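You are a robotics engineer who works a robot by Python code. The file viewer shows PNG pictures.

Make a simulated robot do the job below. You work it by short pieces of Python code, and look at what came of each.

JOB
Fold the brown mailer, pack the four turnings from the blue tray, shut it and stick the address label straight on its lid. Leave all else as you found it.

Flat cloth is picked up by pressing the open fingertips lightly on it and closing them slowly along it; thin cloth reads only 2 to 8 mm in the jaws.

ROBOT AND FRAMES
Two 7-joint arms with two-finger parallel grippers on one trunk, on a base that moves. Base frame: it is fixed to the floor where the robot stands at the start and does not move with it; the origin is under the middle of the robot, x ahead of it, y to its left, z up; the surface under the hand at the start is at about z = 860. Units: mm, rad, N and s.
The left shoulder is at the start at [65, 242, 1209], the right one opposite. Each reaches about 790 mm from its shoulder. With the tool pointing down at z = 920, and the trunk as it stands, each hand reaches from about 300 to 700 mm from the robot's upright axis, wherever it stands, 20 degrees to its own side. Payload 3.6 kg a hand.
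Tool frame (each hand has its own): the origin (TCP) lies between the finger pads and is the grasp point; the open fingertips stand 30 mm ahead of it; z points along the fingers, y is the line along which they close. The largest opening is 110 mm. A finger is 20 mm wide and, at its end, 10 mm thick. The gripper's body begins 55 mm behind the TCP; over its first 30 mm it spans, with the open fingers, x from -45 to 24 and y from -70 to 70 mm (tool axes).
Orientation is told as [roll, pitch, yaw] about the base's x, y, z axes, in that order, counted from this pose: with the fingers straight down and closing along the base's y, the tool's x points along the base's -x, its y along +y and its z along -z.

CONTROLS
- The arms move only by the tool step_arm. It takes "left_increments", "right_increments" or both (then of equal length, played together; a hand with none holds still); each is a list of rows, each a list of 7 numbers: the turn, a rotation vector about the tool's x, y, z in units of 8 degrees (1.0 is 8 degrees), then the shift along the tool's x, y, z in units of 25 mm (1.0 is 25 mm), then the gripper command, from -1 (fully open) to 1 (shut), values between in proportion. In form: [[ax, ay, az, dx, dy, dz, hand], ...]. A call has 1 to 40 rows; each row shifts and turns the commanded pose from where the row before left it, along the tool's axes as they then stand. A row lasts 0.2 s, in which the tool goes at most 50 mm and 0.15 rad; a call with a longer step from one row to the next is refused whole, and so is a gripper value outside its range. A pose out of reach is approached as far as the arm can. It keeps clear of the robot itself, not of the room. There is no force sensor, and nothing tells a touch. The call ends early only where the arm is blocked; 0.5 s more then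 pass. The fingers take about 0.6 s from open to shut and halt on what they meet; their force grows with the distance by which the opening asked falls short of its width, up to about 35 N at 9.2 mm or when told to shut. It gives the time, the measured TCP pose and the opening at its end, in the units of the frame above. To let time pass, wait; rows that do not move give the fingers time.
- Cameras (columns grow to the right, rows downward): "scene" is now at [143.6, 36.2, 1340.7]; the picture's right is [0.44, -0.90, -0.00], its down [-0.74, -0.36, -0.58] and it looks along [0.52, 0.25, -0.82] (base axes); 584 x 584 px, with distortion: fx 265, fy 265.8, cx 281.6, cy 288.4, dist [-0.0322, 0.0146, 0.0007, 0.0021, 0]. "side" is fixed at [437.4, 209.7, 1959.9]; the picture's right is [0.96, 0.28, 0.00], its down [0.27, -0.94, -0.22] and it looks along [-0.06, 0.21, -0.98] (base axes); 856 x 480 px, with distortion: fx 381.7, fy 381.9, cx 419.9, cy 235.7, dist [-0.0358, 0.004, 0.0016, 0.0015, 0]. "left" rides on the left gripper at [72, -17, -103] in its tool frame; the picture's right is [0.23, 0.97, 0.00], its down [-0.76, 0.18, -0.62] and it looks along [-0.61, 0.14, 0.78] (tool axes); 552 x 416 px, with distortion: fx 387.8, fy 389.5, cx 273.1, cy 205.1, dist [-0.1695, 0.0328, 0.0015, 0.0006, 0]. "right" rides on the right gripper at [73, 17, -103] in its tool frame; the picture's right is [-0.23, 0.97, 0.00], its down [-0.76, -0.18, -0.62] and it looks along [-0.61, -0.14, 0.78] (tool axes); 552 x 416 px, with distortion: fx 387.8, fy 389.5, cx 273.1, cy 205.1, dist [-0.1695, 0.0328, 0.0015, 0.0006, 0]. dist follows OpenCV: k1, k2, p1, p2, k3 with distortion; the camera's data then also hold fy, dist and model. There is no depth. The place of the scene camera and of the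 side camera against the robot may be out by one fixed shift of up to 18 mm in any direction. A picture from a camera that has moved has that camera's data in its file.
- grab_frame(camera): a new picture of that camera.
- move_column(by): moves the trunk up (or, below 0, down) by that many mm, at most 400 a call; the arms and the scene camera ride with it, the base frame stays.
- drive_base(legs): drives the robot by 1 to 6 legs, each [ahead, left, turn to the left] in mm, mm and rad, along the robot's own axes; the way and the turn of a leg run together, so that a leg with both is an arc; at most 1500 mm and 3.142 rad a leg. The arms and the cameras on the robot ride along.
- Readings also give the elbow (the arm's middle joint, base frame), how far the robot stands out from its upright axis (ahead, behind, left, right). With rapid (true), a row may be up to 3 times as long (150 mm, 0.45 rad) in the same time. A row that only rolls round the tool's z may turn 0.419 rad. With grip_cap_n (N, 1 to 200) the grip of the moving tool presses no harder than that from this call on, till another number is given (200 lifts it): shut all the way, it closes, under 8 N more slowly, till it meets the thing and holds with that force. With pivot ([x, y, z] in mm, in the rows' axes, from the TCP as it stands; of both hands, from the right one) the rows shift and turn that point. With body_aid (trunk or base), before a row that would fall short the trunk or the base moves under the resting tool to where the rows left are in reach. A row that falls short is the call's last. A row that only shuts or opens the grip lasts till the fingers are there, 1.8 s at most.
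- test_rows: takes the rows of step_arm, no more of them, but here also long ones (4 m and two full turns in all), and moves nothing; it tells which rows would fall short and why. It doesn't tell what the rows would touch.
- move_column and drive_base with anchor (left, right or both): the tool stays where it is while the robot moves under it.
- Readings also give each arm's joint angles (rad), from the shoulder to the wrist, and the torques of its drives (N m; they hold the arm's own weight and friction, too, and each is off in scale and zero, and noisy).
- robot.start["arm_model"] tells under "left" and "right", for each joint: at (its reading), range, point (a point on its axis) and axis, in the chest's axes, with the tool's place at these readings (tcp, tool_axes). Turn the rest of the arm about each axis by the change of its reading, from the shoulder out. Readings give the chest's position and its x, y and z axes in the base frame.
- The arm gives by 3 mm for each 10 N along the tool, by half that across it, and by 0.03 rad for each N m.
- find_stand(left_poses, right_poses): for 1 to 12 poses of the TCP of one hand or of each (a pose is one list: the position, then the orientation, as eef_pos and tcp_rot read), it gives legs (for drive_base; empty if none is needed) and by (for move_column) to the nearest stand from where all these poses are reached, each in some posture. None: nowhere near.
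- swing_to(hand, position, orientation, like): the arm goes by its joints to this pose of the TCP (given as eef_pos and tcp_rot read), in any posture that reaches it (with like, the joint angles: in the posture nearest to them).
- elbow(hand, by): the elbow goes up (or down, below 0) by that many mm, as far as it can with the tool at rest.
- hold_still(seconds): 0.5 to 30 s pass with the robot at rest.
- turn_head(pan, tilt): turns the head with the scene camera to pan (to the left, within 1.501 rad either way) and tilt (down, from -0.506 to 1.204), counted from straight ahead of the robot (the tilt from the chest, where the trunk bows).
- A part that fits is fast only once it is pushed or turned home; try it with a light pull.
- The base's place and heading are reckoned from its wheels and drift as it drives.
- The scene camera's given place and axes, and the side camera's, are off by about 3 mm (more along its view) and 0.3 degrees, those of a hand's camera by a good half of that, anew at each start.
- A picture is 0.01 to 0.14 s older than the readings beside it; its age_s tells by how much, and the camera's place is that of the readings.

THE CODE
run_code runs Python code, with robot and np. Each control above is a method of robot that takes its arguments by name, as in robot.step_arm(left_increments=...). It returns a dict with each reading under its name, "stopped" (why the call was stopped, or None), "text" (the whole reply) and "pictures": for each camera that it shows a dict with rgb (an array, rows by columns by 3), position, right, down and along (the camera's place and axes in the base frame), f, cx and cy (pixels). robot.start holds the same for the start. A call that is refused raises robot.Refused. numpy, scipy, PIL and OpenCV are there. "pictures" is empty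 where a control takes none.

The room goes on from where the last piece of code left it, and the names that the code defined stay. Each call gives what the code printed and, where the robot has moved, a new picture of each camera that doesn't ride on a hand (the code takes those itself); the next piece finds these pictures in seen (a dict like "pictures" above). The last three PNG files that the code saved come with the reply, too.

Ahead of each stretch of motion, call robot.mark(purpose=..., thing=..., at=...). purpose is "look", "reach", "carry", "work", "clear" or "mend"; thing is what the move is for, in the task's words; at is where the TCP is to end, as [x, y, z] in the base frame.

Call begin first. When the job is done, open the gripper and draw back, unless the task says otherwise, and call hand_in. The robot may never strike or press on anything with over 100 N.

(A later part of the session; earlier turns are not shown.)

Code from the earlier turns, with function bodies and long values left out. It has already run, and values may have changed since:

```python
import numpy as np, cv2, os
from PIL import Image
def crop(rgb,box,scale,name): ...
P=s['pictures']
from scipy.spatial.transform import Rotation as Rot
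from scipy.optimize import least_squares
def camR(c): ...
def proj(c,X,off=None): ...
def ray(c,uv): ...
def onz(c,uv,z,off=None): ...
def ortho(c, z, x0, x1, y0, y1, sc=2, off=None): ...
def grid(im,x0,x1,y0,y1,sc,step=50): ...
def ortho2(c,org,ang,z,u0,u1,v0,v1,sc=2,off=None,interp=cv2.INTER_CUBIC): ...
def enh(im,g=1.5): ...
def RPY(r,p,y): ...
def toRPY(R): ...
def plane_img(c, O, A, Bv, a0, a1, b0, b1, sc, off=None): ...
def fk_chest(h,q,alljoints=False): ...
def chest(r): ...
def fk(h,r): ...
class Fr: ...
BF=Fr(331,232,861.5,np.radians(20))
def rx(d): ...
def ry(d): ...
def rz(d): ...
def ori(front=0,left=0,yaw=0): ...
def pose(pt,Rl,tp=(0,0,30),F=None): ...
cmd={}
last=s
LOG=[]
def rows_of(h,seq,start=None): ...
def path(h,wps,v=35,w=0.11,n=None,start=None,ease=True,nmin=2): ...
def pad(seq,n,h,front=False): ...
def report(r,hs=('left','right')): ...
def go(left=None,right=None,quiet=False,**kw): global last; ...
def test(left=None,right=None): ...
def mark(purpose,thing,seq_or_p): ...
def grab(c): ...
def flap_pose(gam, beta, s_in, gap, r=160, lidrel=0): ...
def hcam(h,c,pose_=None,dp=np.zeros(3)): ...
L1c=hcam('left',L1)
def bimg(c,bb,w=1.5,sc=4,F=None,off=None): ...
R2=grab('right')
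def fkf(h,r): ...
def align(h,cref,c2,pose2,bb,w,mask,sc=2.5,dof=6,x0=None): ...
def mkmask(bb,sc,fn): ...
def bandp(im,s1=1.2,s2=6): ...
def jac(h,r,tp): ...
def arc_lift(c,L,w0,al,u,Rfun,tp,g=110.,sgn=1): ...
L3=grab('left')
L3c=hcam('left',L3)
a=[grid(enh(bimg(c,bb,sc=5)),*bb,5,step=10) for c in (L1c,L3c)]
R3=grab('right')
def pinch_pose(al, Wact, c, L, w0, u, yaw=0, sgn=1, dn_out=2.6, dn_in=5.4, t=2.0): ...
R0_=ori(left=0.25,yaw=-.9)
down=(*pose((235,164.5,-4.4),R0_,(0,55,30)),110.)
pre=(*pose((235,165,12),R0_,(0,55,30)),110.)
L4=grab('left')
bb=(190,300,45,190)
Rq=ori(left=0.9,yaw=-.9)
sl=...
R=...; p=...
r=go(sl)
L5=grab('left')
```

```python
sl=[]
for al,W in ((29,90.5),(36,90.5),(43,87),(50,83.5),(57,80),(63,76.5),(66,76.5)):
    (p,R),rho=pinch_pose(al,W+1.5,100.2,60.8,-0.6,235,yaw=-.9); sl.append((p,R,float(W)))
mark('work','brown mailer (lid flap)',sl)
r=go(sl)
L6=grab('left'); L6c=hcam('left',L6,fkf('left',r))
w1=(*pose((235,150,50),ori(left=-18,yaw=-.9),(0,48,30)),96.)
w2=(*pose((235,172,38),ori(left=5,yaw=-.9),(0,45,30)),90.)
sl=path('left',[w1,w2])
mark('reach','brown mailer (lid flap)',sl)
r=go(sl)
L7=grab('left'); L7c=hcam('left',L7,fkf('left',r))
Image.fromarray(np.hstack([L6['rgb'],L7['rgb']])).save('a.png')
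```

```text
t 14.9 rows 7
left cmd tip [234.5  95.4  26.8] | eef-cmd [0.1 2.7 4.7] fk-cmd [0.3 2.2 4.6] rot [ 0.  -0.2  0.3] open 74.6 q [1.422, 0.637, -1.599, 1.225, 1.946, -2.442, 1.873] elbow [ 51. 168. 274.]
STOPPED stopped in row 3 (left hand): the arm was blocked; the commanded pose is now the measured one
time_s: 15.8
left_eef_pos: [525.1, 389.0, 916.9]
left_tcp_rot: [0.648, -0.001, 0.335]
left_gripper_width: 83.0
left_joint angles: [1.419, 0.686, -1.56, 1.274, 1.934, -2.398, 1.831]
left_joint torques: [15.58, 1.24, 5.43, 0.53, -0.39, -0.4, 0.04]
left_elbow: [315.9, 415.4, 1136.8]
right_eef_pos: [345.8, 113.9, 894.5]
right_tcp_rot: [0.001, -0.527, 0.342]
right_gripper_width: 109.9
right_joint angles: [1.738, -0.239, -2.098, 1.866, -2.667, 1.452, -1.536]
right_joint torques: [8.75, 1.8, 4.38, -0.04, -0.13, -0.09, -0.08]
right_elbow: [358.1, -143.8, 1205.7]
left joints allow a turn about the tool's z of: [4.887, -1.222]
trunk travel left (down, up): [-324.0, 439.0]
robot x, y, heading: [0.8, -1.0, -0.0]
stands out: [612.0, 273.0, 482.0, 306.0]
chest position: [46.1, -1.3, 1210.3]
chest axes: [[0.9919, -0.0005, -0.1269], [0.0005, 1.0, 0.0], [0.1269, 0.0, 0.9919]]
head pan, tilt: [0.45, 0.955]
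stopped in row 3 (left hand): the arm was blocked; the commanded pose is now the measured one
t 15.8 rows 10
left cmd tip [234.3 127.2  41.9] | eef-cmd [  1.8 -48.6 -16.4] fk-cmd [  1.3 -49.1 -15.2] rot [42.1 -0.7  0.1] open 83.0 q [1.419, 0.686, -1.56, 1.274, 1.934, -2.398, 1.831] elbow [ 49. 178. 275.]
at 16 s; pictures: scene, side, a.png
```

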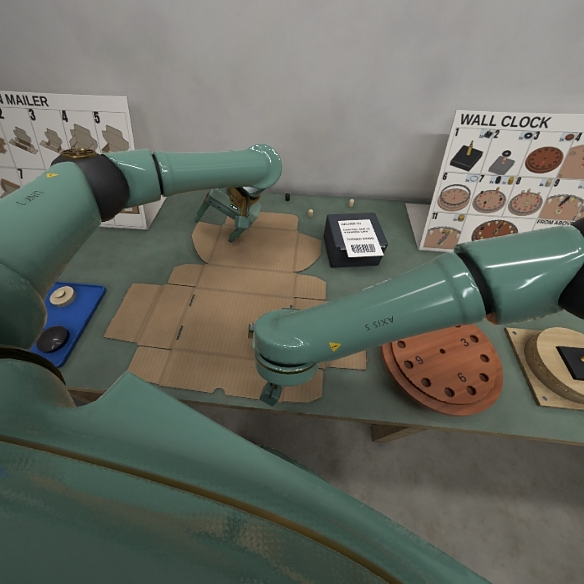

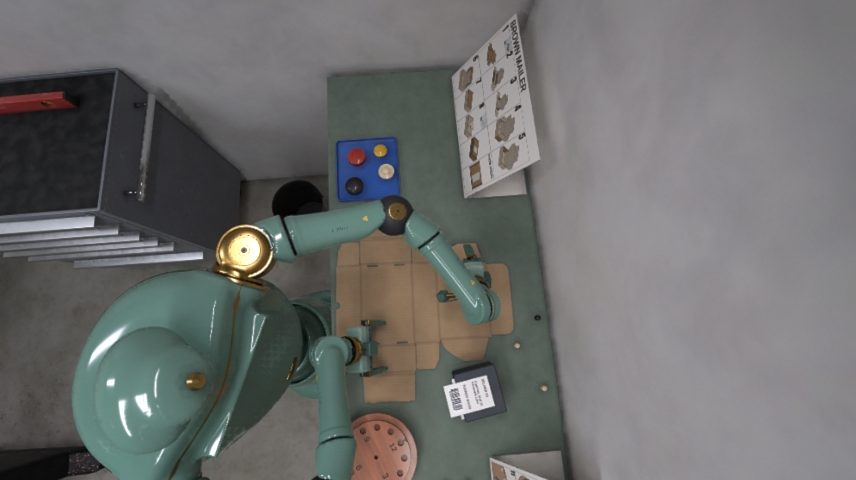

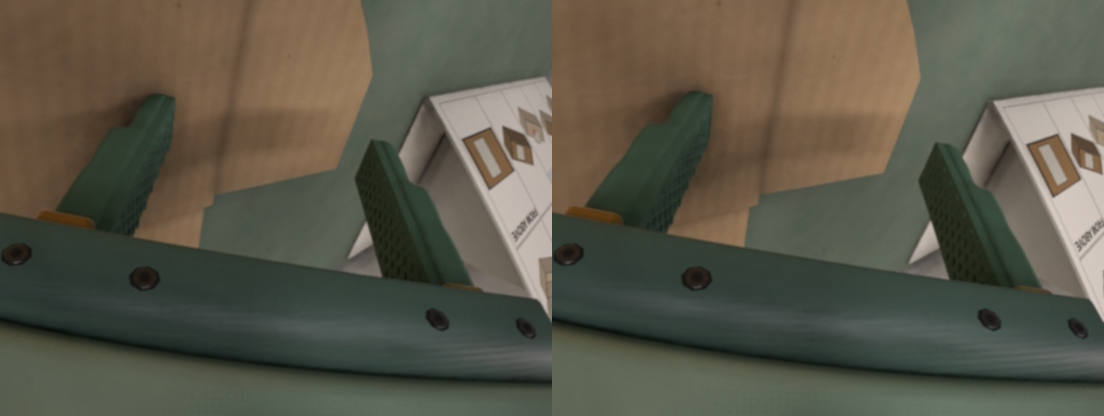

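```python
def resync(r,hs=('left','right')):
    for h in hs:
        p,R=fkf(h,r); p2=np.array(r[h+'_eef_pos']); R2=RPY(*r[h+'_tcp_rot'])
        cmd[h]=[(p*.65+p2*.35),Rot.from_matrix([R,R2]).mean().as_matrix(),cmd[h][2]]
resync(last); cmd['left'][2]=83.
report(last)
# ---- model of the blank (mid-plane, hinge at w=1)
DM=dict(a=73.,b=115.,hw=71.5,bw=112.5,ear=68.5,so=71.,st=6.,si=70.,lid=142.5,lw=105.,df=60.8,tk=66.5,tw=100.5)
def T(R=np.eye(3),t=(0,0,0)):
    M=np.eye(4); M[:3,:3]=R; M[:3,3]=t; return M
A0=dict(F=0,B=0,Ld=0,Tk=0,eFL=0,eFR=0,eBL=0,eBR=0,dL=0,dR=0,sL=0,sR=0,mL=0,mR=0,iL=0,iR=0)
def frames(A):
    d=DM; o={}; o['base']=T(t=(0,0,1))
    o['F']=o['base']@T(ry(A['F']),(-d['a'],0,0)); o['B']=o['base']@T(ry(-A['B']),(d['a'],0,0))
    o['Ld']=o['B']@T(ry(-A['Ld']),(d['hw'],0,0)); o['Tk']=o['Ld']@T(ry(-A['Tk']),(d['lid'],0,0))
    for S,g in (('L',1),('R',-1)):
        o['eF'+S]=o['F']@T(rx(g*A['eF'+S]),(0,g*d['bw'],0)); o['eB'+S]=o['B']@T(rx(g*A['eB'+S]),(0,g*d['bw'],0))
        o['d'+S]=o['Ld']@T(rx(g*A['d'+S]),(0,g*d['lw'],0)); o['s'+S]=o['base']@T(rx(g*A['s'+S]),(0,g*d['b'],0))
        o['m'+S]=o['s'+S]@T(rx(g*A['m'+S]),(0,g*d['so'],0)); o['i'+S]=o['m'+S]@T(rx(g*A['i'+S]),(0,g*d['st'],0))
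    return o
def polys():
    d=DM; o={}
    rect=lambda a,b,c,e:[(a,c),(b,c),(b,e),(a,e)]
    o['base']=rect(-d['a'],d['a'],-d['b'],d['b']); o['F']=rect(-d['hw']-.5,0,-d['bw'],d['bw']); o['B']=rect(0,d['hw'],-d['bw'],d['bw'])
    o['Ld']=rect(0,d['lid'],-d['lw'],d['lw']); w=d['tw']; k=d['tk']
    o['Tk']=[(0,-w),(k-20,-w),(k-6,-w+6),(k,-w+20),(k,w-20),(k-6,w-6),(k-20,w),(0,w)]
    for S,g in (('L',1),('R',-1)):
        e=[(3.5,0),(3.5,65),(7.5,68.5),(53.5,68.5),(66,44),(69.5,0)]
        o['eB'+S]=[(x,g*y) for x,y in e]; o['eF'+S]=[(-x,g*y) for x,y in e]
        o['d'+S]=[(x,g*y) for x,y in [(2,0),(4,10),(11,21),(24,34),(42,48),(63,60.8),(114.5,60.8),(136,0)]]
        o['s'+S]=rect(-75.5,75.5,0,g*d['so']); o['m'+S]=rect(-71,71,0,g*d['st'])
        o['i'+S]=[(-71,0),(71,0),(68,g*d['si']),(-68,g*d['si'])]
    return {k:np.array([(x,y,0,1) for x,y in v],float) for k,v in o.items()}
def pts3(A,F,name,loc,z=0):
    loc=np.atleast_2d(loc); return F.w((frames(A)[name]@np.c_[loc[:,:2],np.full(len(loc),z),np.ones(len(loc))].T).T[:,:3])
def overlay(c,A,F,k=2,off=None,box=None,gain=1.0,only=None):
    im=np.clip(c['rgb']*gain,0,255).astype(np.uint8); x0=y0=0
    if box: x0,y0=box[:2]; im=im[box[1]:box[3],box[0]:box[2]]
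    im=cv2.resize(im,None,fx=k,fy=k,interpolation=cv2.INTER_CUBIC)
    for n,pl in polys().items():
        if only and n not in only: continue
        X=pts3(A,F,n,pl,1)
        for a,b in zip(X,np.roll(X,-1,0)):
            m=max(2,int(np.linalg.norm(b-a)/3)); uv=proj(c,a+np.outer(np.linspace(0,1,m),b-a),off)
            for q in uv:
                if q[0]>-5000: cv2.circle(im,(int((q[0]-x0+.5)*k),int((q[1]-y0+.5)*k)),1,(0,255,255),-1)
    return im
def fit(obs,A,F,free,freeF=(0,1,3),show=True):
    # obs: (cam, off, panel, (x,y), z, pixel)
    def mk(x):
        A2=dict(A); A2.update(zip(free,x[:len(free)])); q=np.r_[F.o,np.degrees(F.ang)]; q[list(freeF)]+=x[len(free):]
        return A2,Fr(*q[:3],np.radians(q[3]))
    def f(x):
        A2,F2=mk(x); return np.concatenate([proj(c,pts3(A2,F2,n,l,z),off)[0]-px for c,off,n,l,z,px in obs])
    r=least_squares(f,np.r_[[A[k] for k in free],np.zeros(len(freeF))]); A2,F2=mk(r.x)
    if show: print({k:round(A2[k],1) for k in free},'frame',BF.l(F2.o),round(np.degrees(F2.ang-BF.ang),2),'res',r.fun.round(1))
    return A2,F2
A=dict(A0); 
o=[(L7c,None,'dL',(63,60.8),1,(920.5-552,76)),(L7c,None,'dL',(114.5,60.8),1,(884-552,173)),(L7c,None,'Ld',(142.5,105),1,(758.5-552,206)),(L7c,None,'Ld',(136,105),1,(759.5-552,195.5))]
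A,F1=fit(o,A,BF,['dL'],(0,1))
L5c=hcam('left',L5,fkf('left',LOG[4][0]))
o=[(L5c,None,'dL',(63,60.8),1,(410,116)),(L5c,None,'dL',(114.5,60.8),1,(361,220.5)),(L5c,None,'Ld',(142.5,105),1,(222,224.5)),(L5c,None,'Ld',(136,105),1,(223,215))]
fit(o,A,BF,['dL'],(0,1))
Image.fromarray(overlay(L7c,A,F1)).save('a.png')
Image.fromarray(overlay(seen['side'],A,F1,k=4,box=(320,190,540,420))).save('b.png')
```

```text
left cmd tip [236.3 100.4  33.3] | eef-cmd [ 0.1 -1.2 -1.8] fk-cmd [-0.4 -1.6 -0.6] rot [-0.1  0.   0. ] open 83.0 q [1.419, 0.686, -1.56, 1.274, 1.934, -2.398, 1.831] elbow [ 49. 178. 275.]
right cmd tip [ -11.1 -115.8    7.6] | eef-cmd [-0.3 -0.3 -0.5] fk-cmd [-0.2 -2.  -1.2] rot [ 0.  0. -0.] open 109.9 q [1.738, -0.239, -2.098, 1.866, -2.667, 1.452, -1.536] elbow [-103. -362.  344.]
{'dL': np.float64(29.2)} frame [ 6.8  -6.16  0.  ] 0.0 res [-1.   1.4  0.2 -0.6 -0.2 -1.3  0.3 -0.6]
{'dL': np.float64(26.3)} frame [ 5.08 -4.66  0.  ] 0.0 res [-0.1 -0.5  0.2  0.4 -0.4  0.5  0.4 -0.1]
at 16 s; pictures: a.png, b.png
```

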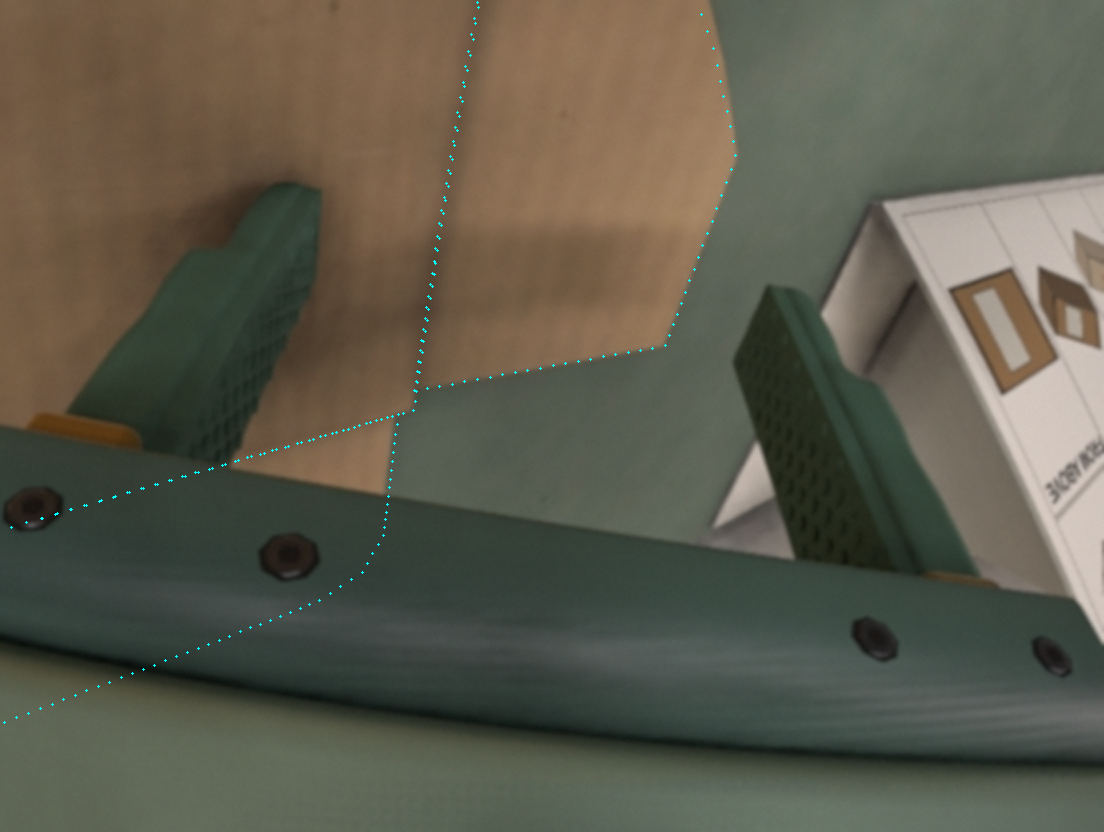

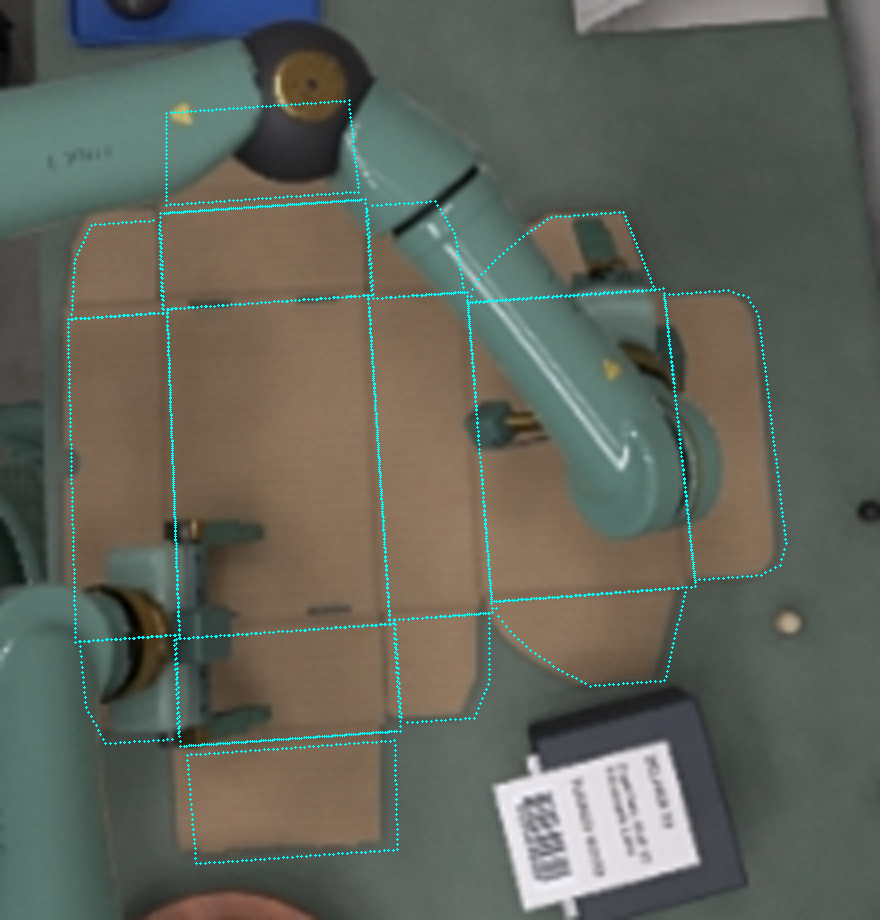

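```python
def subF(du,dv,dang,dw=0): return Fr(*BF.w((du,dv,dw)),BF.ang+np.radians(dang))
F1=subF(3.5,-0.2,-1.4,-0.3)
def flap_pose(gam,beta,s_in,gap,r=160,lidrel=0,F=None,tilt=0):
    Aa=ry(-gam); Lm=Aa@ry(-lidrel)
    o=np.array([73,0,1])+Aa@np.array([71.5,0,0])
    pt=o+Lm@np.array([r-71.5,105+s_in*np.cos(np.radians(beta)),s_in*np.sin(np.radians(beta))])
    return (*pose(pt,Lm@ori(left=90-beta)@ry(tilt),F=F or F1),float(gap))
p0,R0,_=cmd['left']
w1=(p0+np.array([0,0,28]),F1.R@ori(left=-32),75.)
w2=(*pose((233,105+42,80),ori(left=10),F=F1),45.)
w3=(*pose((233,105+63,51),ori(left=50),F=F1),28.)
w4=flap_pose(0,38,39,26)
s_in=path('left',[w1,w2,w3,w4],w=.12)
def swing(keys,n):
    K=np.array(keys,float); g=np.linspace(K[0,0],K[-1,0],n+1)[1:]
    return [flap_pose(x,*[np.interp(x,K[:,0],K[:,j]) for j in (1,2,3)],lidrel=np.interp(x,K[:,0],K[:,4]),tilt=np.interp(x,K[:,0],K[:,5])) for x in g]
for keys in ([(0,38,39,26,0,0),(15,30,22,6,0,0),(30,25,14,6,0,0),(90,5,14,6,0,0),(125,5,14,6,-15,0)],
             [(0,38,39,26,0,0),(15,30,22,6,0,0),(30,25,14,6,0,0),(90,5,14,6,0,15),(130,5,14,6,-15,20)],
             [(0,38,39,26,0,0),(15,30,22,6,0,0),(30,25,14,6,0,0),(90,5,14,6,0,-15),(130,5,14,6,-15,-20)]):
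    test(s_in+swing(keys,22))
print(len(s_in))
```

```text
left hand would fall short: row 35, 36, 38 (row 35: joint 5 at its end (1 is at the shoulder); short by 13.0 mm and 0.052 rad; another posture of the arm reaches the last pose; with body_aid the robot looks for a place from which the rows are in reach)
every row is in reach
left hand would fall short: row 31, 32, 33, 34, 35, 36, 37, 38, 39 (row 31: joint 5 at its end (1 is at the shoulder); short by 4.0 mm and 0.035 rad; another posture of the arm reaches the last pose; with body_aid the robot looks for a place from which the rows are in reach)
17
at 16 s; pictures: scene, side
```

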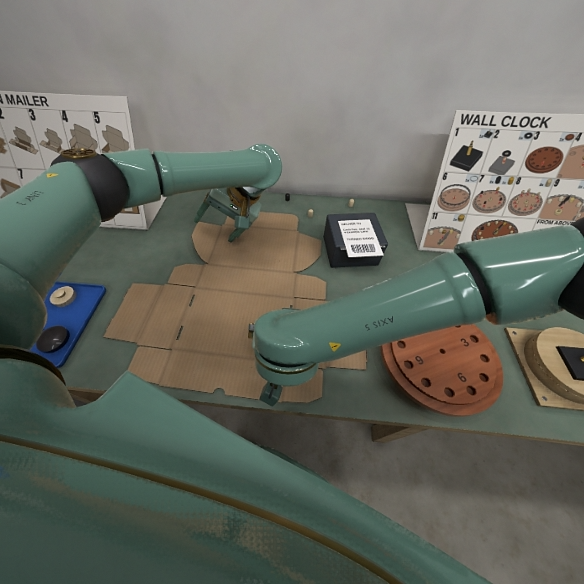

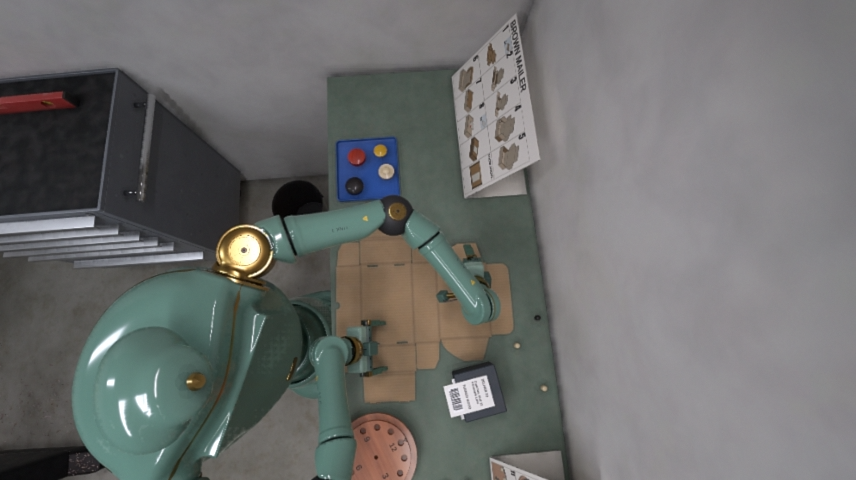

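```python
def tri(obs):
    M=np.zeros((3,3)); b=np.zeros(3)
    for c,uv in obs:
        d=ray(c,uv)[0]; Q=np.eye(3)-np.outer(d,d); M+=Q; b+=Q@np.array(c['position'],float)
    X=np.linalg.solve(M,b); return X
top=BF.l(tri([(seen['scene'],(128,96)),(seen['side'],(540,159))])); bot=BF.l(tri([(seen['scene'],(147,229)),(seen['side'],(464.5,198))]))
print('card top',top,'bottom',bot)
d=(top-bot)[[0,2]]; nrm=np.array([-d[1],d[0]])/np.linalg.norm(d)
cl=[]
for p,R,g in s_in:
    wr=BF.l(p-190*R[:,2]); cl.append(np.hypot(max(0,bot[1]-wr[1]),(wr[[0,2]]-bot[[0,2]])@nrm))
print('wrist centre to card',np.round(cl))
if min(cl)>70:
    pr,Rr,_=cmd['right']
    sr=path('right',[(pr+np.array([0,0,-4.]),Rr,110.)],n=3)
    mark('reach','brown mailer (lid flap)',s_in)
    r=go(s_in,pad(sr,len(s_in),'right',front=True))
    L8=grab('left'); L8c=hcam('left',L8,fkf('left',r))
    Image.fromarray(overlay(L8c,A,F1)).save('a.png')
```

```text
card top [406.81 297.95 251.17] bottom [253.52 296.59  -5.03]
wrist centre to card [351. 342. 325. 304. 280. 256. 232. 211. 193. 176. 160. 145. 133. 121. 108.  98.  93.]
t 19.9 rows 17
left cmd tip [239.7 129.8  24.7] | eef-cmd [-0.2  0.4 -1.8] fk-cmd [-0.6 -1.2 -1.6] rot [ 0.  -0.2 -0.1] open 25.9 q [0.785, 1.021, -0.637, 0.925, 2.609, -1.705, 0.407] elbow [-41. 299. 221.]
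right cmd tip [ -11.1 -115.8    3.6] | eef-cmd [ 0.1 -0.1  3.2] fk-cmd [ 0.6 -2.1  2.7] rot [ 0.  -0.2  0.1] open 109.9 q [1.737, -0.239, -2.1, 1.864, -2.672, 1.452, -1.534] elbow [ -97. -362.  342.]
at 20 s; pictures: scene, side, a.png
```

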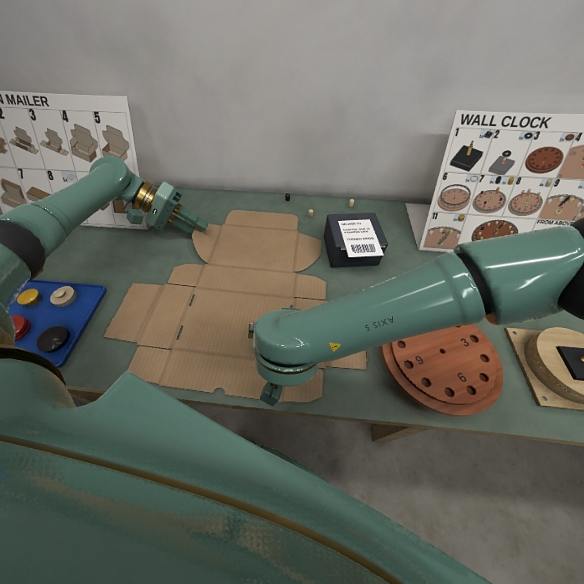

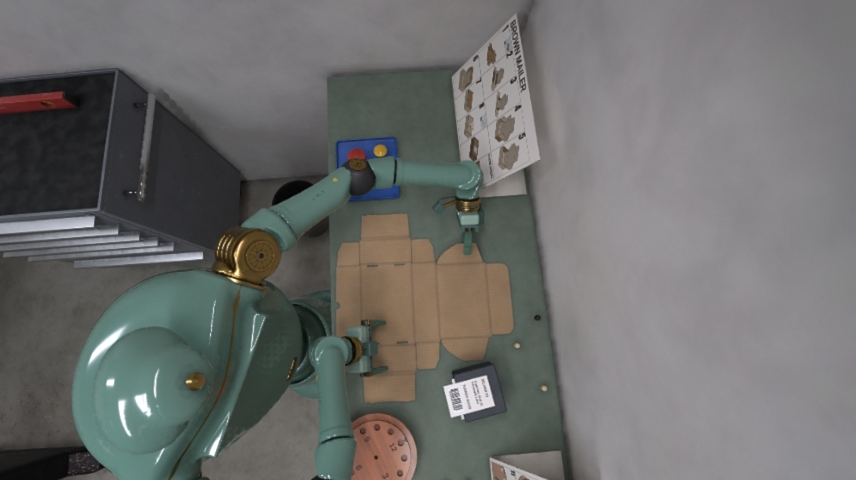

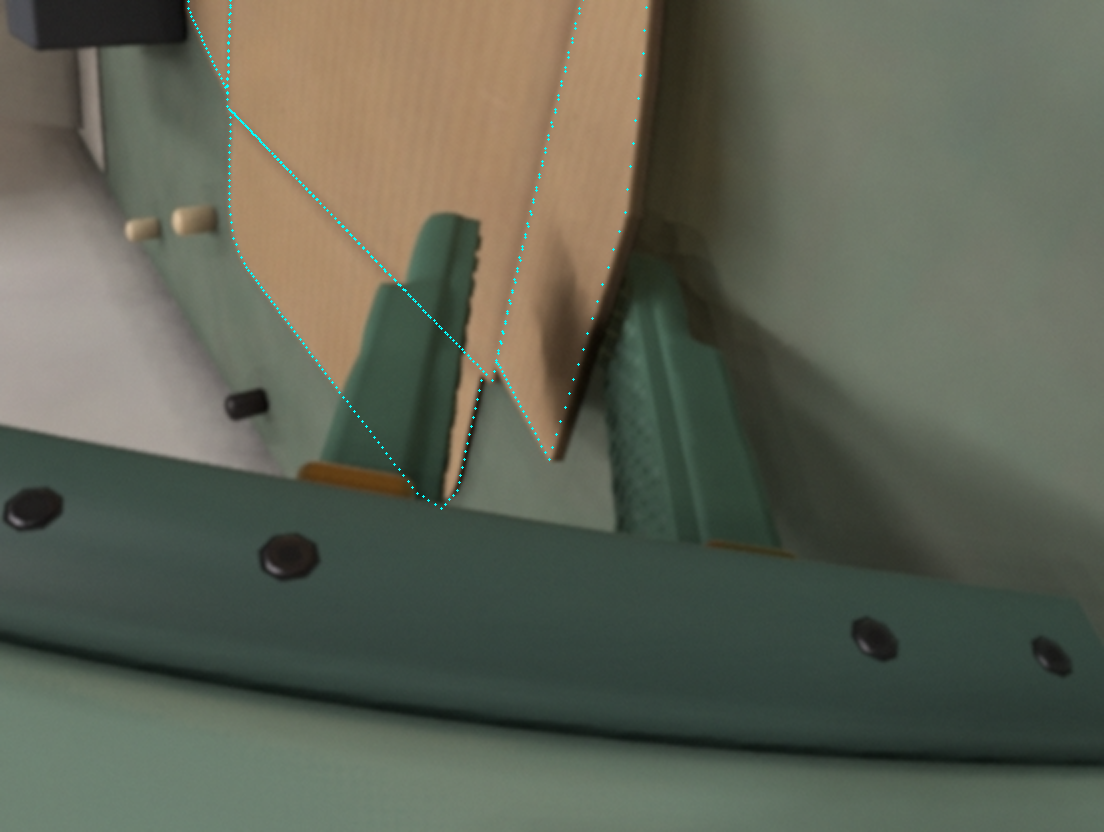

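```python
def fp(keys,gs):
    K=np.array(keys,float)
    return [flap_pose(x,*[np.interp(x,K[:,0],K[:,j]) for j in (1,2,3)],lidrel=np.interp(x,K[:,0],K[:,4]),tilt=np.interp(x,K[:,0],K[:,5])) for x in gs]
keys=[(0,38,39,26,0,0),(15,30,22,6,0,0),(30,25,14,6,0,0),(90,3,14,6,0,15),(130,3,14,6,-20,20)]
sl=fp(keys,[2.5,6,10,15,21,27,33,39,45,51,57,63,68,70])
mark('work','brown mailer (back wall)',sl)
r=go(sl)
L9=grab('left'); L9c=hcam('left',L9,fkf('left',r))
A2=dict(A,B=70,dL=10)
Image.fromarray(np.hstack([overlay(L9c,A2,F1,k=1.5),overlay(grab('scene'),A2,F1,k=2,box=(60,108,400,420))])).save('a.png')
```

```text
t 23.2 rows 14
left cmd tip [131.7 115.5 151.9] | eef-cmd [1.9 2.2 1.2] fk-cmd [0.9 2.3 1.3] rot [-0.2 -0.6  1. ] open 9.6 q [-0.082, 0.869, 0.487, 1.653, 2.714, -1.703, -0.449] elbow [-174.  336.  156.]
at 23 s; pictures: scene, side, a.png
```

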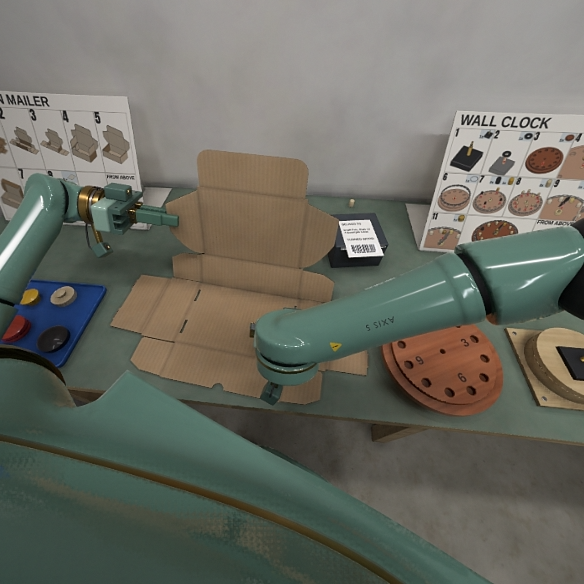

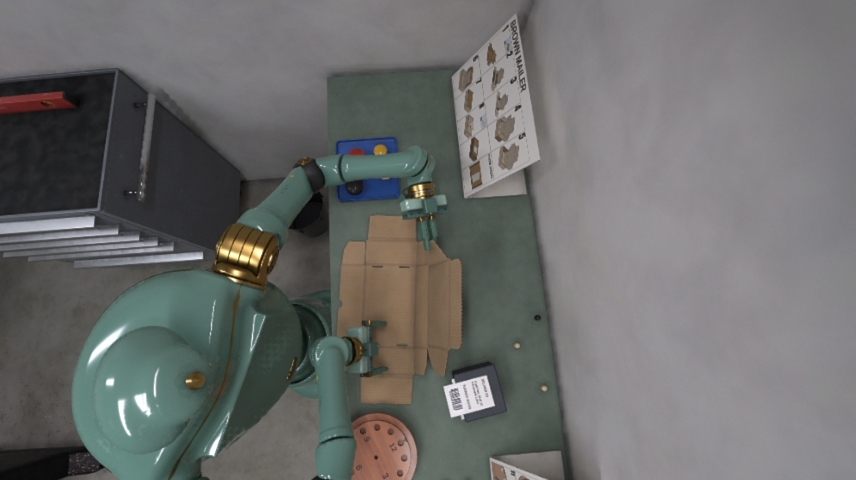

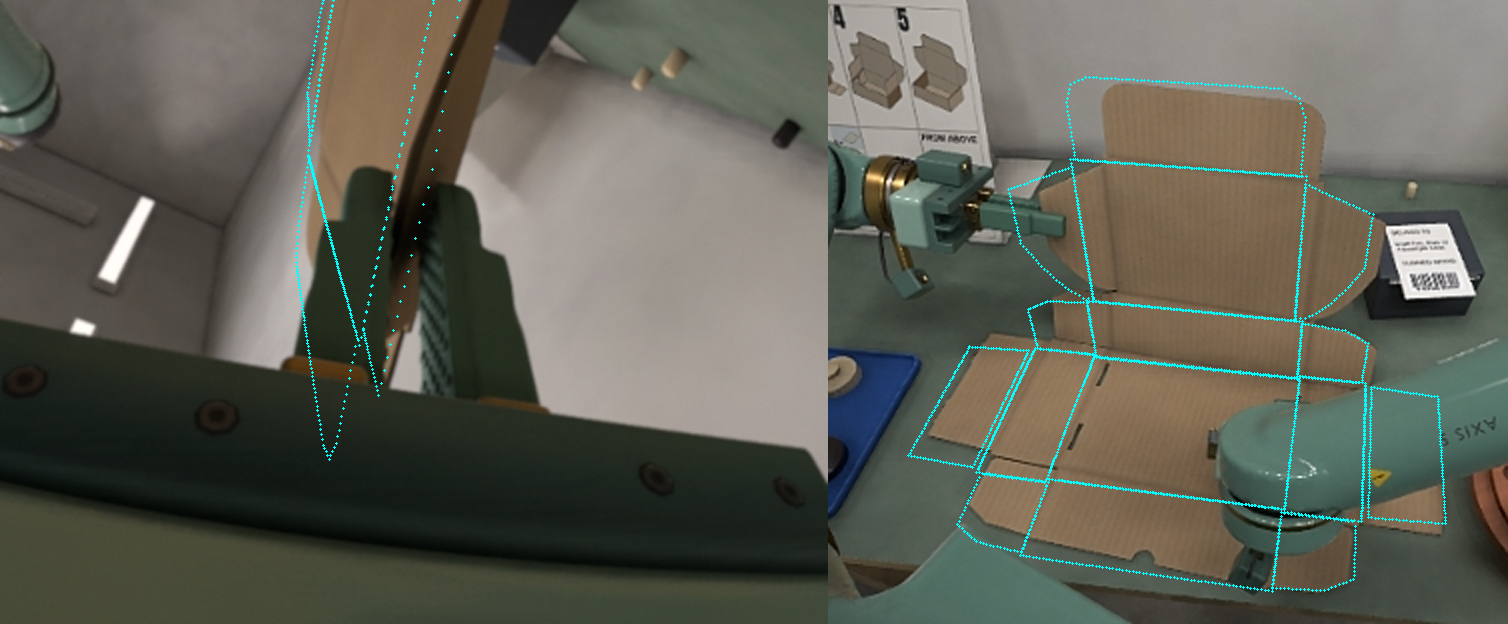

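```python
def o2px(c,col,row):
    u=380-row/2.2; v=280-col/2.2; X=BF.w((u,v,862-BF.o[2])); return proj(c,X)[0]
cal={'scene':[((50,695),(68,262)),((52,986),(-68,262)),((1178,690),(68,-262)),((1179,982),(-68,-262)),((254,275),(259,165.8)),((969,274),(259,-165.8)),((222,566),(126.5,181)),((1006,564),(126.5,-181)),((1007,1108),(-126.5,-181)),((388,218),(287,105)),((837,217),(287,-105))],
'side':[((35,991),(-68,262)),((1186,686),(68,-262)),((1185,985),(-68,-262)),((242,268),(259,165.8)),((973,267),(259,-165.8)),((1006,557),(126.5,-181)),((1011,1114),(-126.5,-181)),((211,1120),(-126.5,181)),((375,206),(287,105)),((839,205),(287,-105))]}
def adj(c,x):
    d=dict(c); R=camR(c); d['position']=np.array(c['position'])+x[:3]; d['right'],d['down'],d['along']=Rot.from_rotvec(np.radians(x[3:6])).as_matrix()@R; return d
CAL={}
for k in cal:
    px=np.array([o2px(P[k],*a) for a,b in cal[k]]); X=BF.w([(*b,1.7) for a,b in cal[k]])
    f=lambda x:np.r_[(proj(adj(P[k],x),X)-px).ravel()/.35,x[:3]/10,x[3:]/.3]
    r=least_squares(f,np.zeros(6)); CAL[k]=r.x; print(k,r.x,(r.fun[:-6]*.35).round(1))
def fixed(k,c=None):
    c=c or grab(k); return adj(c,CAL[k])
def zoom(c,box,k,name=None,gain=1.25):
    im=cv2.resize(np.clip(c['rgb'][box[1]:box[3],box[0]:box[2]]*gain,0,255).astype(np.uint8),None,fx=k,fy=k,interpolation=cv2.INTER_CUBIC)
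    st=20 if k>=3 else 50
    for x in range(-(-box[0]//st)*st,box[2],st):
        cv2.putText(im,str(x),(int((x-box[0]+.5)*k)-10,10),0,.35,(255,255,0),1)
        for y in range(-(-box[1]//st)*st,box[3],st): cv2.circle(im,(int((x-box[0]+.5)*k),int((y-box[1]+.5)*k)),1,(255,255,0),-1)
    for y in range(-(-box[1]//st)*st,box[3],st): cv2.putText(im,str(y),(0,int((y-box[1]+.5)*k)+4),0,.35,(255,255,0),1)
    if name: Image.fromarray(im).save(name)
    return im
SC=fixed('scene'); SD=fixed('side'); print(SC['position']-CAL['scene'][:3])
zoom(SC,(100,140,380,410),4,'a.png'); zoom(SD,(325,200,485,415),5,'b.png')
print(last['left_joint torques'],last['right_joint torques']); report(last)
```

```text
scene [-2.69 -2.01 12.79  0.23 -0.2  -0.17] [ 0.1 -0.4 -0.1  0.1  0.2 -0.2  0.2  0.  -0.1  0.4  0.2  0.3  0.3 -0.  -0.4 -0.2 -0.2  0.1 -0.4 -0.1  0.3 -0.1]
side [ 1.29 -0.28  0.24  0.13 -0.03 -0.24] [ 0.1 -0.3  0.  -0.  -0.   0.4 -0.1  0.   0.1 -0.1 -0.1  0.2 -0.1 -0.3  0.3  0.2 -0.1  0.1 -0.  -0.1]
[ 143.    36.6 1340.7]
[3.19, 10.43, 2.05, 6.67, 0.82, -0.66, 0.06] [5.12, -0.95, 2.51, 0.93, 0.19, -1.36, -0.43]
left cmd tip [131.7 115.5 151.9] | eef-cmd [1.9 2.2 1.2] fk-cmd [0.9 2.3 1.3] rot [-0.2 -0.6  1. ] open 9.6 q [-0.082, 0.869, 0.487, 1.653, 2.714, -1.703, -0.449] elbow [-174.  336.  156.]
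right cmd tip [ -11.1 -115.8    3.6] | eef-cmd [ 2.1 -1.4  3.2] fk-cmd [ 1.3 -1.4  4.4] rot [ 0.1 -0.3 -0.7] open 109.4 q [1.735, -0.237, -2.101, 1.864, -2.676, 1.456, -1.525] elbow [ -98. -362.  345.]
at 23 s; pictures: a.png, b.png
```

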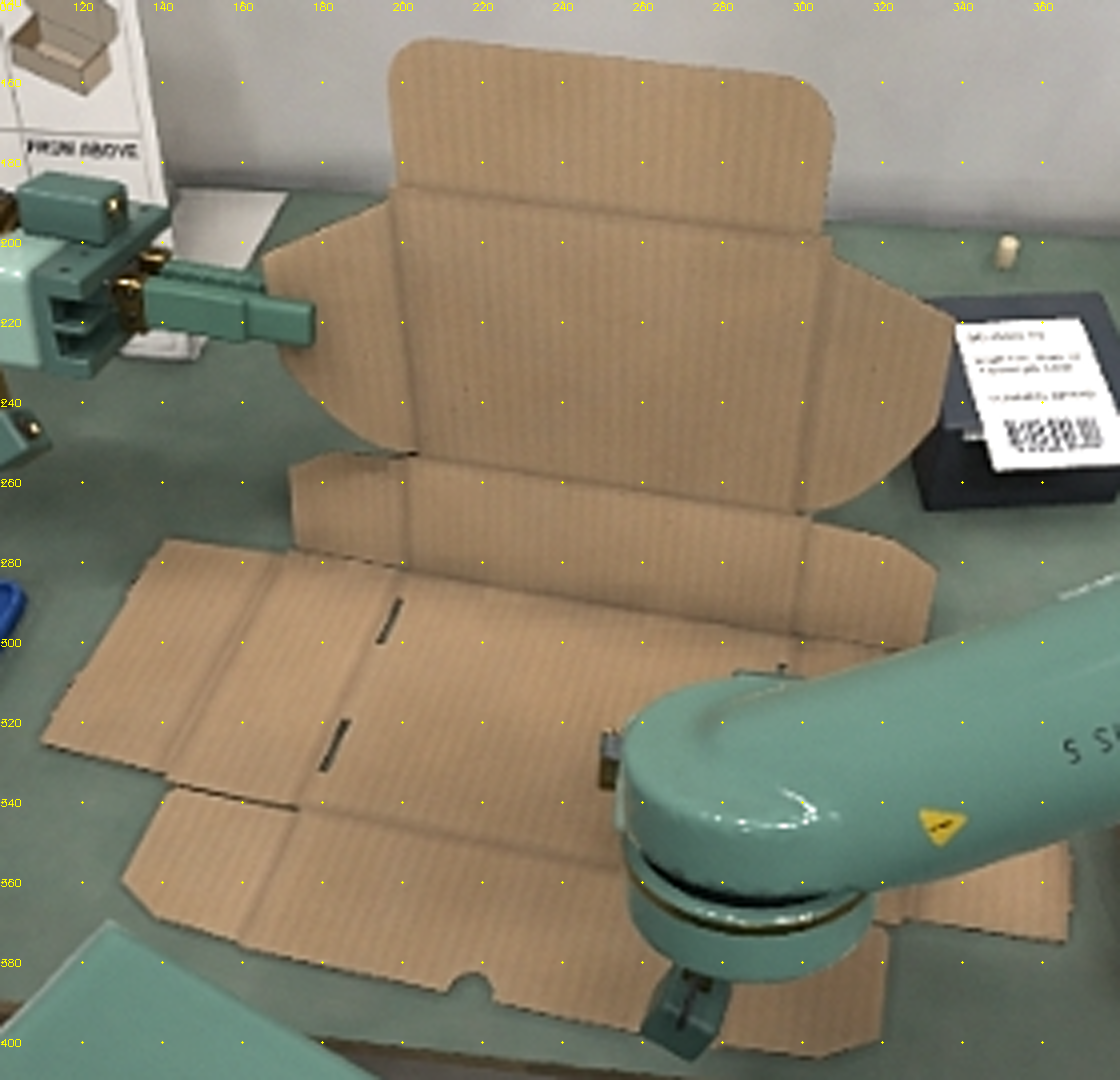

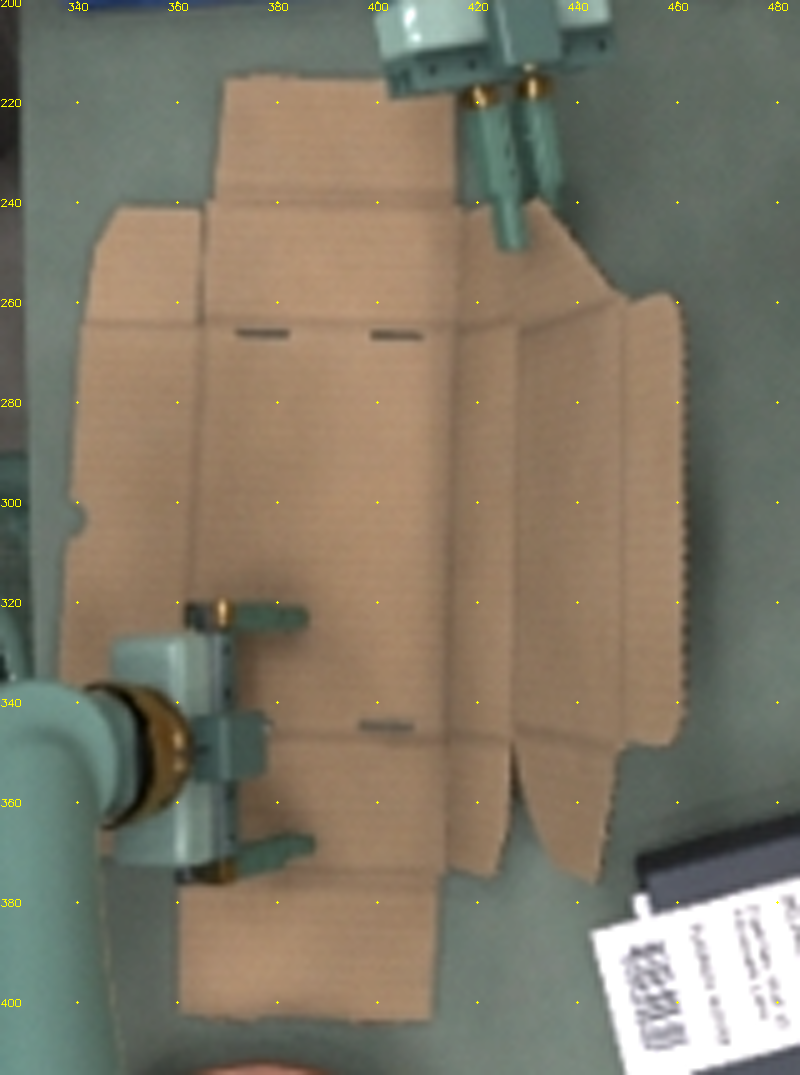

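```python
def mkF(q):
    F=Fr(*BF.w(q[:3]),BF.ang+np.radians(q[3])); F.R=F.R@ry(q[5])@rx(q[4]); F.q=np.array(q,float); return F
def fit(obs,A,q,free,freeq=(0,1,3),show=True):
    def mk(x):
        A2=dict(A); A2.update(zip(free,map(float,x[:len(free)]))); q2=np.array(q,float); q2[list(freeq)]=x[len(free):]
        return A2,mkF(q2)
    def f(x):
        A2,F2=mk(x); return np.concatenate([proj(c,pts3(A2,F2,n,l,1))[0]-px for c,n,l,px in obs])
    r=least_squares(f,np.r_[[A[k] for k in free],np.array(q,float)[list(freeq)]],loss='soft_l1'); A2,F2=mk(r.x)
    if show: print({k:round(A2[k],1) for k in free},'frame',F2.q.round(1),'res',np.hypot(*r.fun.reshape(-1,2).T).round(1))
    return A2,F2
def Z(box,k): return lambda x,y:(box[0]+x/k-.5,box[1]+y/k-.5)
a=Z((100,140),4); b=Z((325,200),5)
o=[(SC,'iL',(68,70),a(168,540)),(SC,'iL',(-68,70),a(41,742)),(SC,'iR',(-68,-70),a(1067,941)),(SC,'eFL',(-53.5,68.5),a(121,879)),(SC,'eFR',(-53.5,-68.5),a(882,1040)),
(SC,'eBL',(53.5,68.5),a(289,468)),(SC,'eBR',(53.5,-68.5),a(937,573)),(SC,'dL',(114.5,60.8),a(263,257)),(SC,'dR',(114.5,-60.8),a(955,320)),(SC,'Ld',(142.5,105),a(388,186)),(SC,'Ld',(142.5,-105),a(832,237)),(SC,'Ld',(0,105),a(418,456)),(SC,'Ld',(0,-105),a(800,516)),
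(SD,'iL',(-68,70),b(224,79)),(SD,'iR',(-68,-70),b(180,1014)),(SD,'iR',(68,-70),b(431,1020)),(SD,'eFL',(-53.5,68.5),b(118,207)),(SD,'eBR',(53.5,-68.5),b(496,878)),(SD,'dR',(114.5,-60.8),b(598,884)),(SD,'dL',(114.5,60.8),b(541,198)),(SD,'Ld',(142.5,-105),b(620,752))]
A2,F2=fit(o,dict(A,B=60,dL=10),[10,-5,-.3,-5,0,0],['B','Ld','dL','dR','eBL','eBR'],(0,1,3,4,5))
print(BF.l(pts3(A2,F2,'dL',(88.5,40))), BF.l(cmd['left'][0]))
Image.fromarray(np.hstack([overlay(SC,A2,F2,k=2.5,box=(100,140,380,410)),overlay(L9c,A2,F2,k=675/416)])).save('a.png')
```

```text
{'B': 59.9, 'Ld': 10.5, 'dL': 33.7, 'dR': -0.0, 'eBL': 0.9, 'eBR': -0.6} frame [ 9.6 -7.6 -0.3 -5.4  0.3  0.1] res [0.2 0.2 0.4 1.  1.1 0.3 0.9 0.2 0.5 0.6 1.4 0.4 0.6 0.6 0.2 0.4 0.6 0.4 0.1 0.1 0.8]
[[139.96 118.13 153.82]] [129.24 144.61 158.62]
at 23 s; pictures: a.png
```

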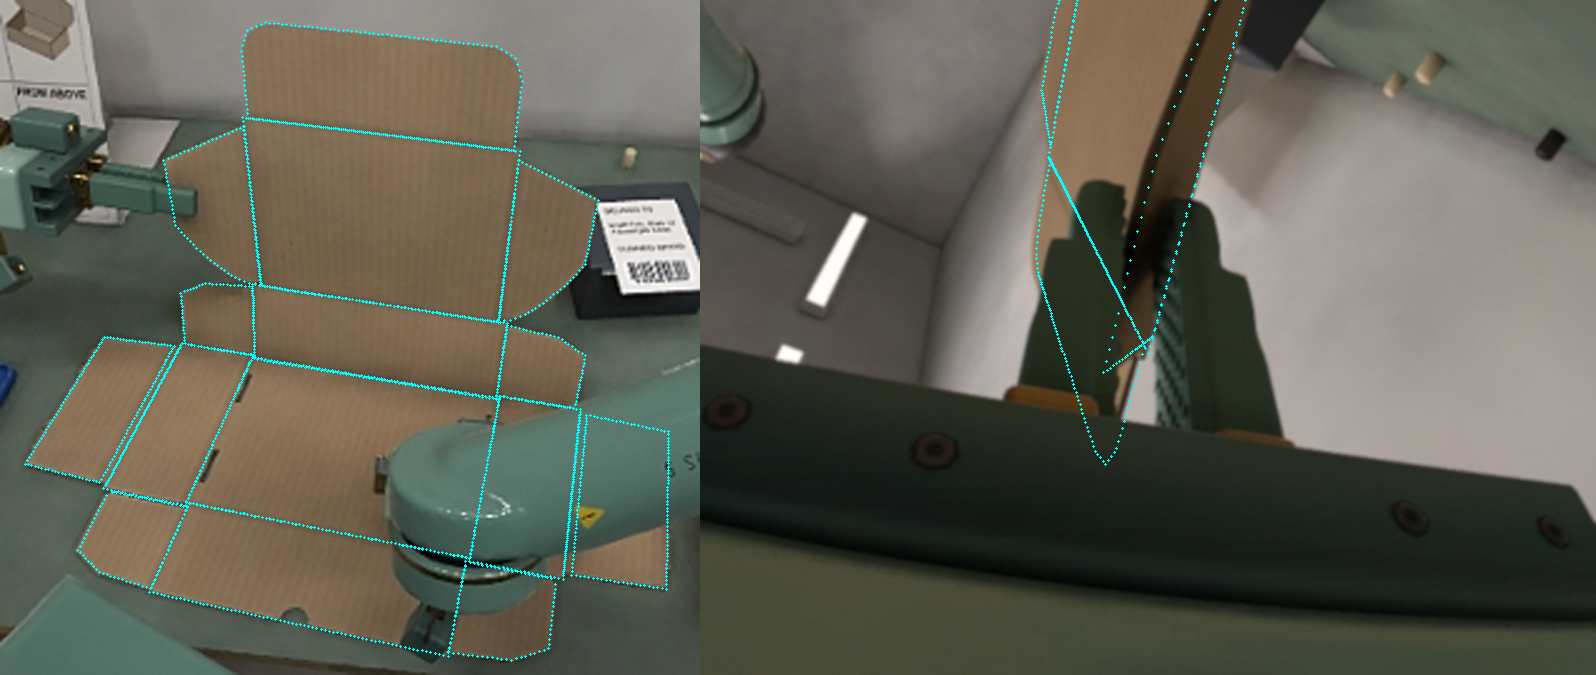

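```python
F2=mkF([9.4,-7.3,-0.3,-5.3,0,0])
def fpose(B,Ld,dL,s_in,gap,tilt=10,F=None): return flap_pose(B,dL,s_in,gap,lidrel=Ld,F=F or F2,tilt=tilt)
p0,R0,_=cmd['left']
mid=fpose(62,8,22,32,32)
sl=[(p0,R0,32.)]+path('left',[mid,fpose(62,8,27,10,32)],v=14,w=.07,start=(p0,R0,32.))
test(sl+path('left',[fpose(80,0,15,10,0),fpose(95,-15,0,10,0),fpose(110,-35,-20,10,0),fpose(90,-15,0,10,0)],start=sl[-1]))
mark('mend','brown mailer (lid flap)',sl)
r=go(sl)
L10=grab('left'); L10c=hcam('left',L10,fkf('left',r)); SC=fixed('scene'); SD=fixed('side')
A3=dict(A2,B=56,Ld=8,dL=32)
Image.fromarray(np.hstack([overlay(SC,A3,F2,k=2.5,box=(100,140,380,410)),overlay(L10c,A3,F2,k=675/416)])).save('a.png')
```

```text
left hand would fall short: row 14, 15, 16 (row 14: joint 5 at its end (1 is at the shoulder); short by 1.0 mm and 0.105 rad; another posture of the arm reaches the last pose; with body_aid the robot looks for a place from which the rows are in reach)
t 25.3 rows 7
left cmd tip [151.9  93.9 148.5] | eef-cmd [-0.3 -0.3 -1.2] fk-cmd [-0.7  0.8  0.5] rot [ 0.3 -0.2  0.4] open 31.9 q [-0.117, 0.815, 0.517, 1.85, 2.363, -1.44, -0.332] elbow [-188.  330.  145.]
at 25 s; pictures: scene, side, a.png
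```

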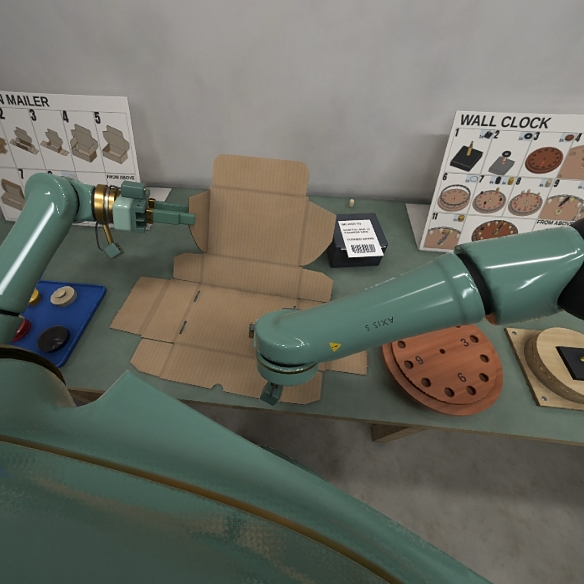

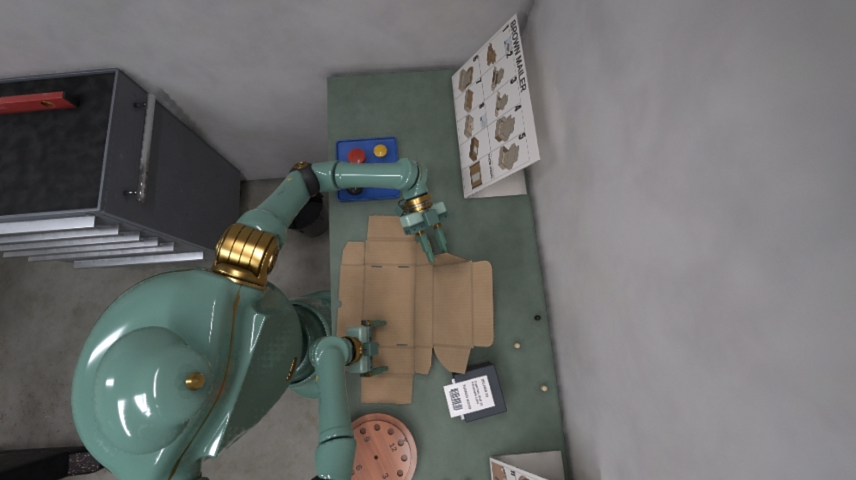

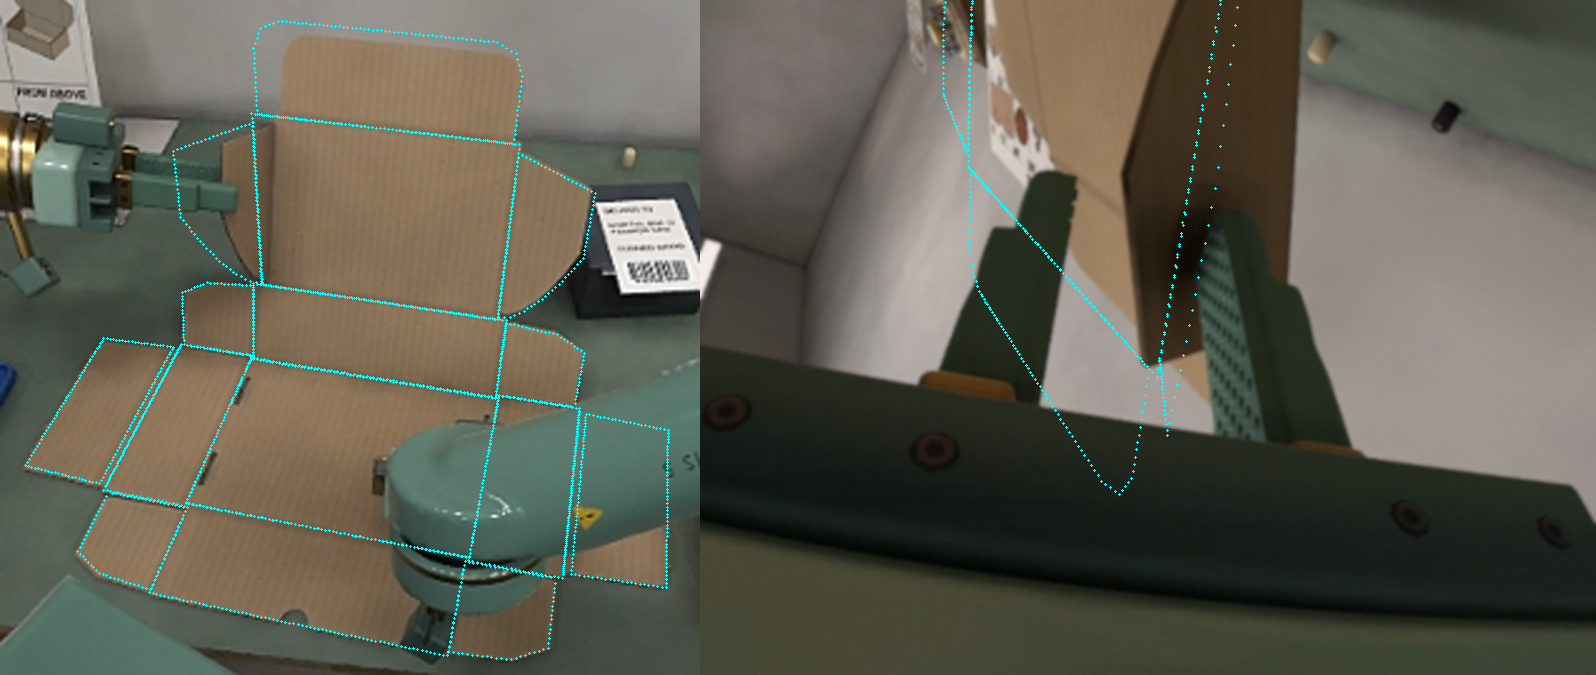

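```python
zoom(SC,(160,140,350,310),5,'a.png'); zoom(SD,(390,215,510,390),6,'b.png')
```

```text
at 25 s; pictures: a.png, b.png
```

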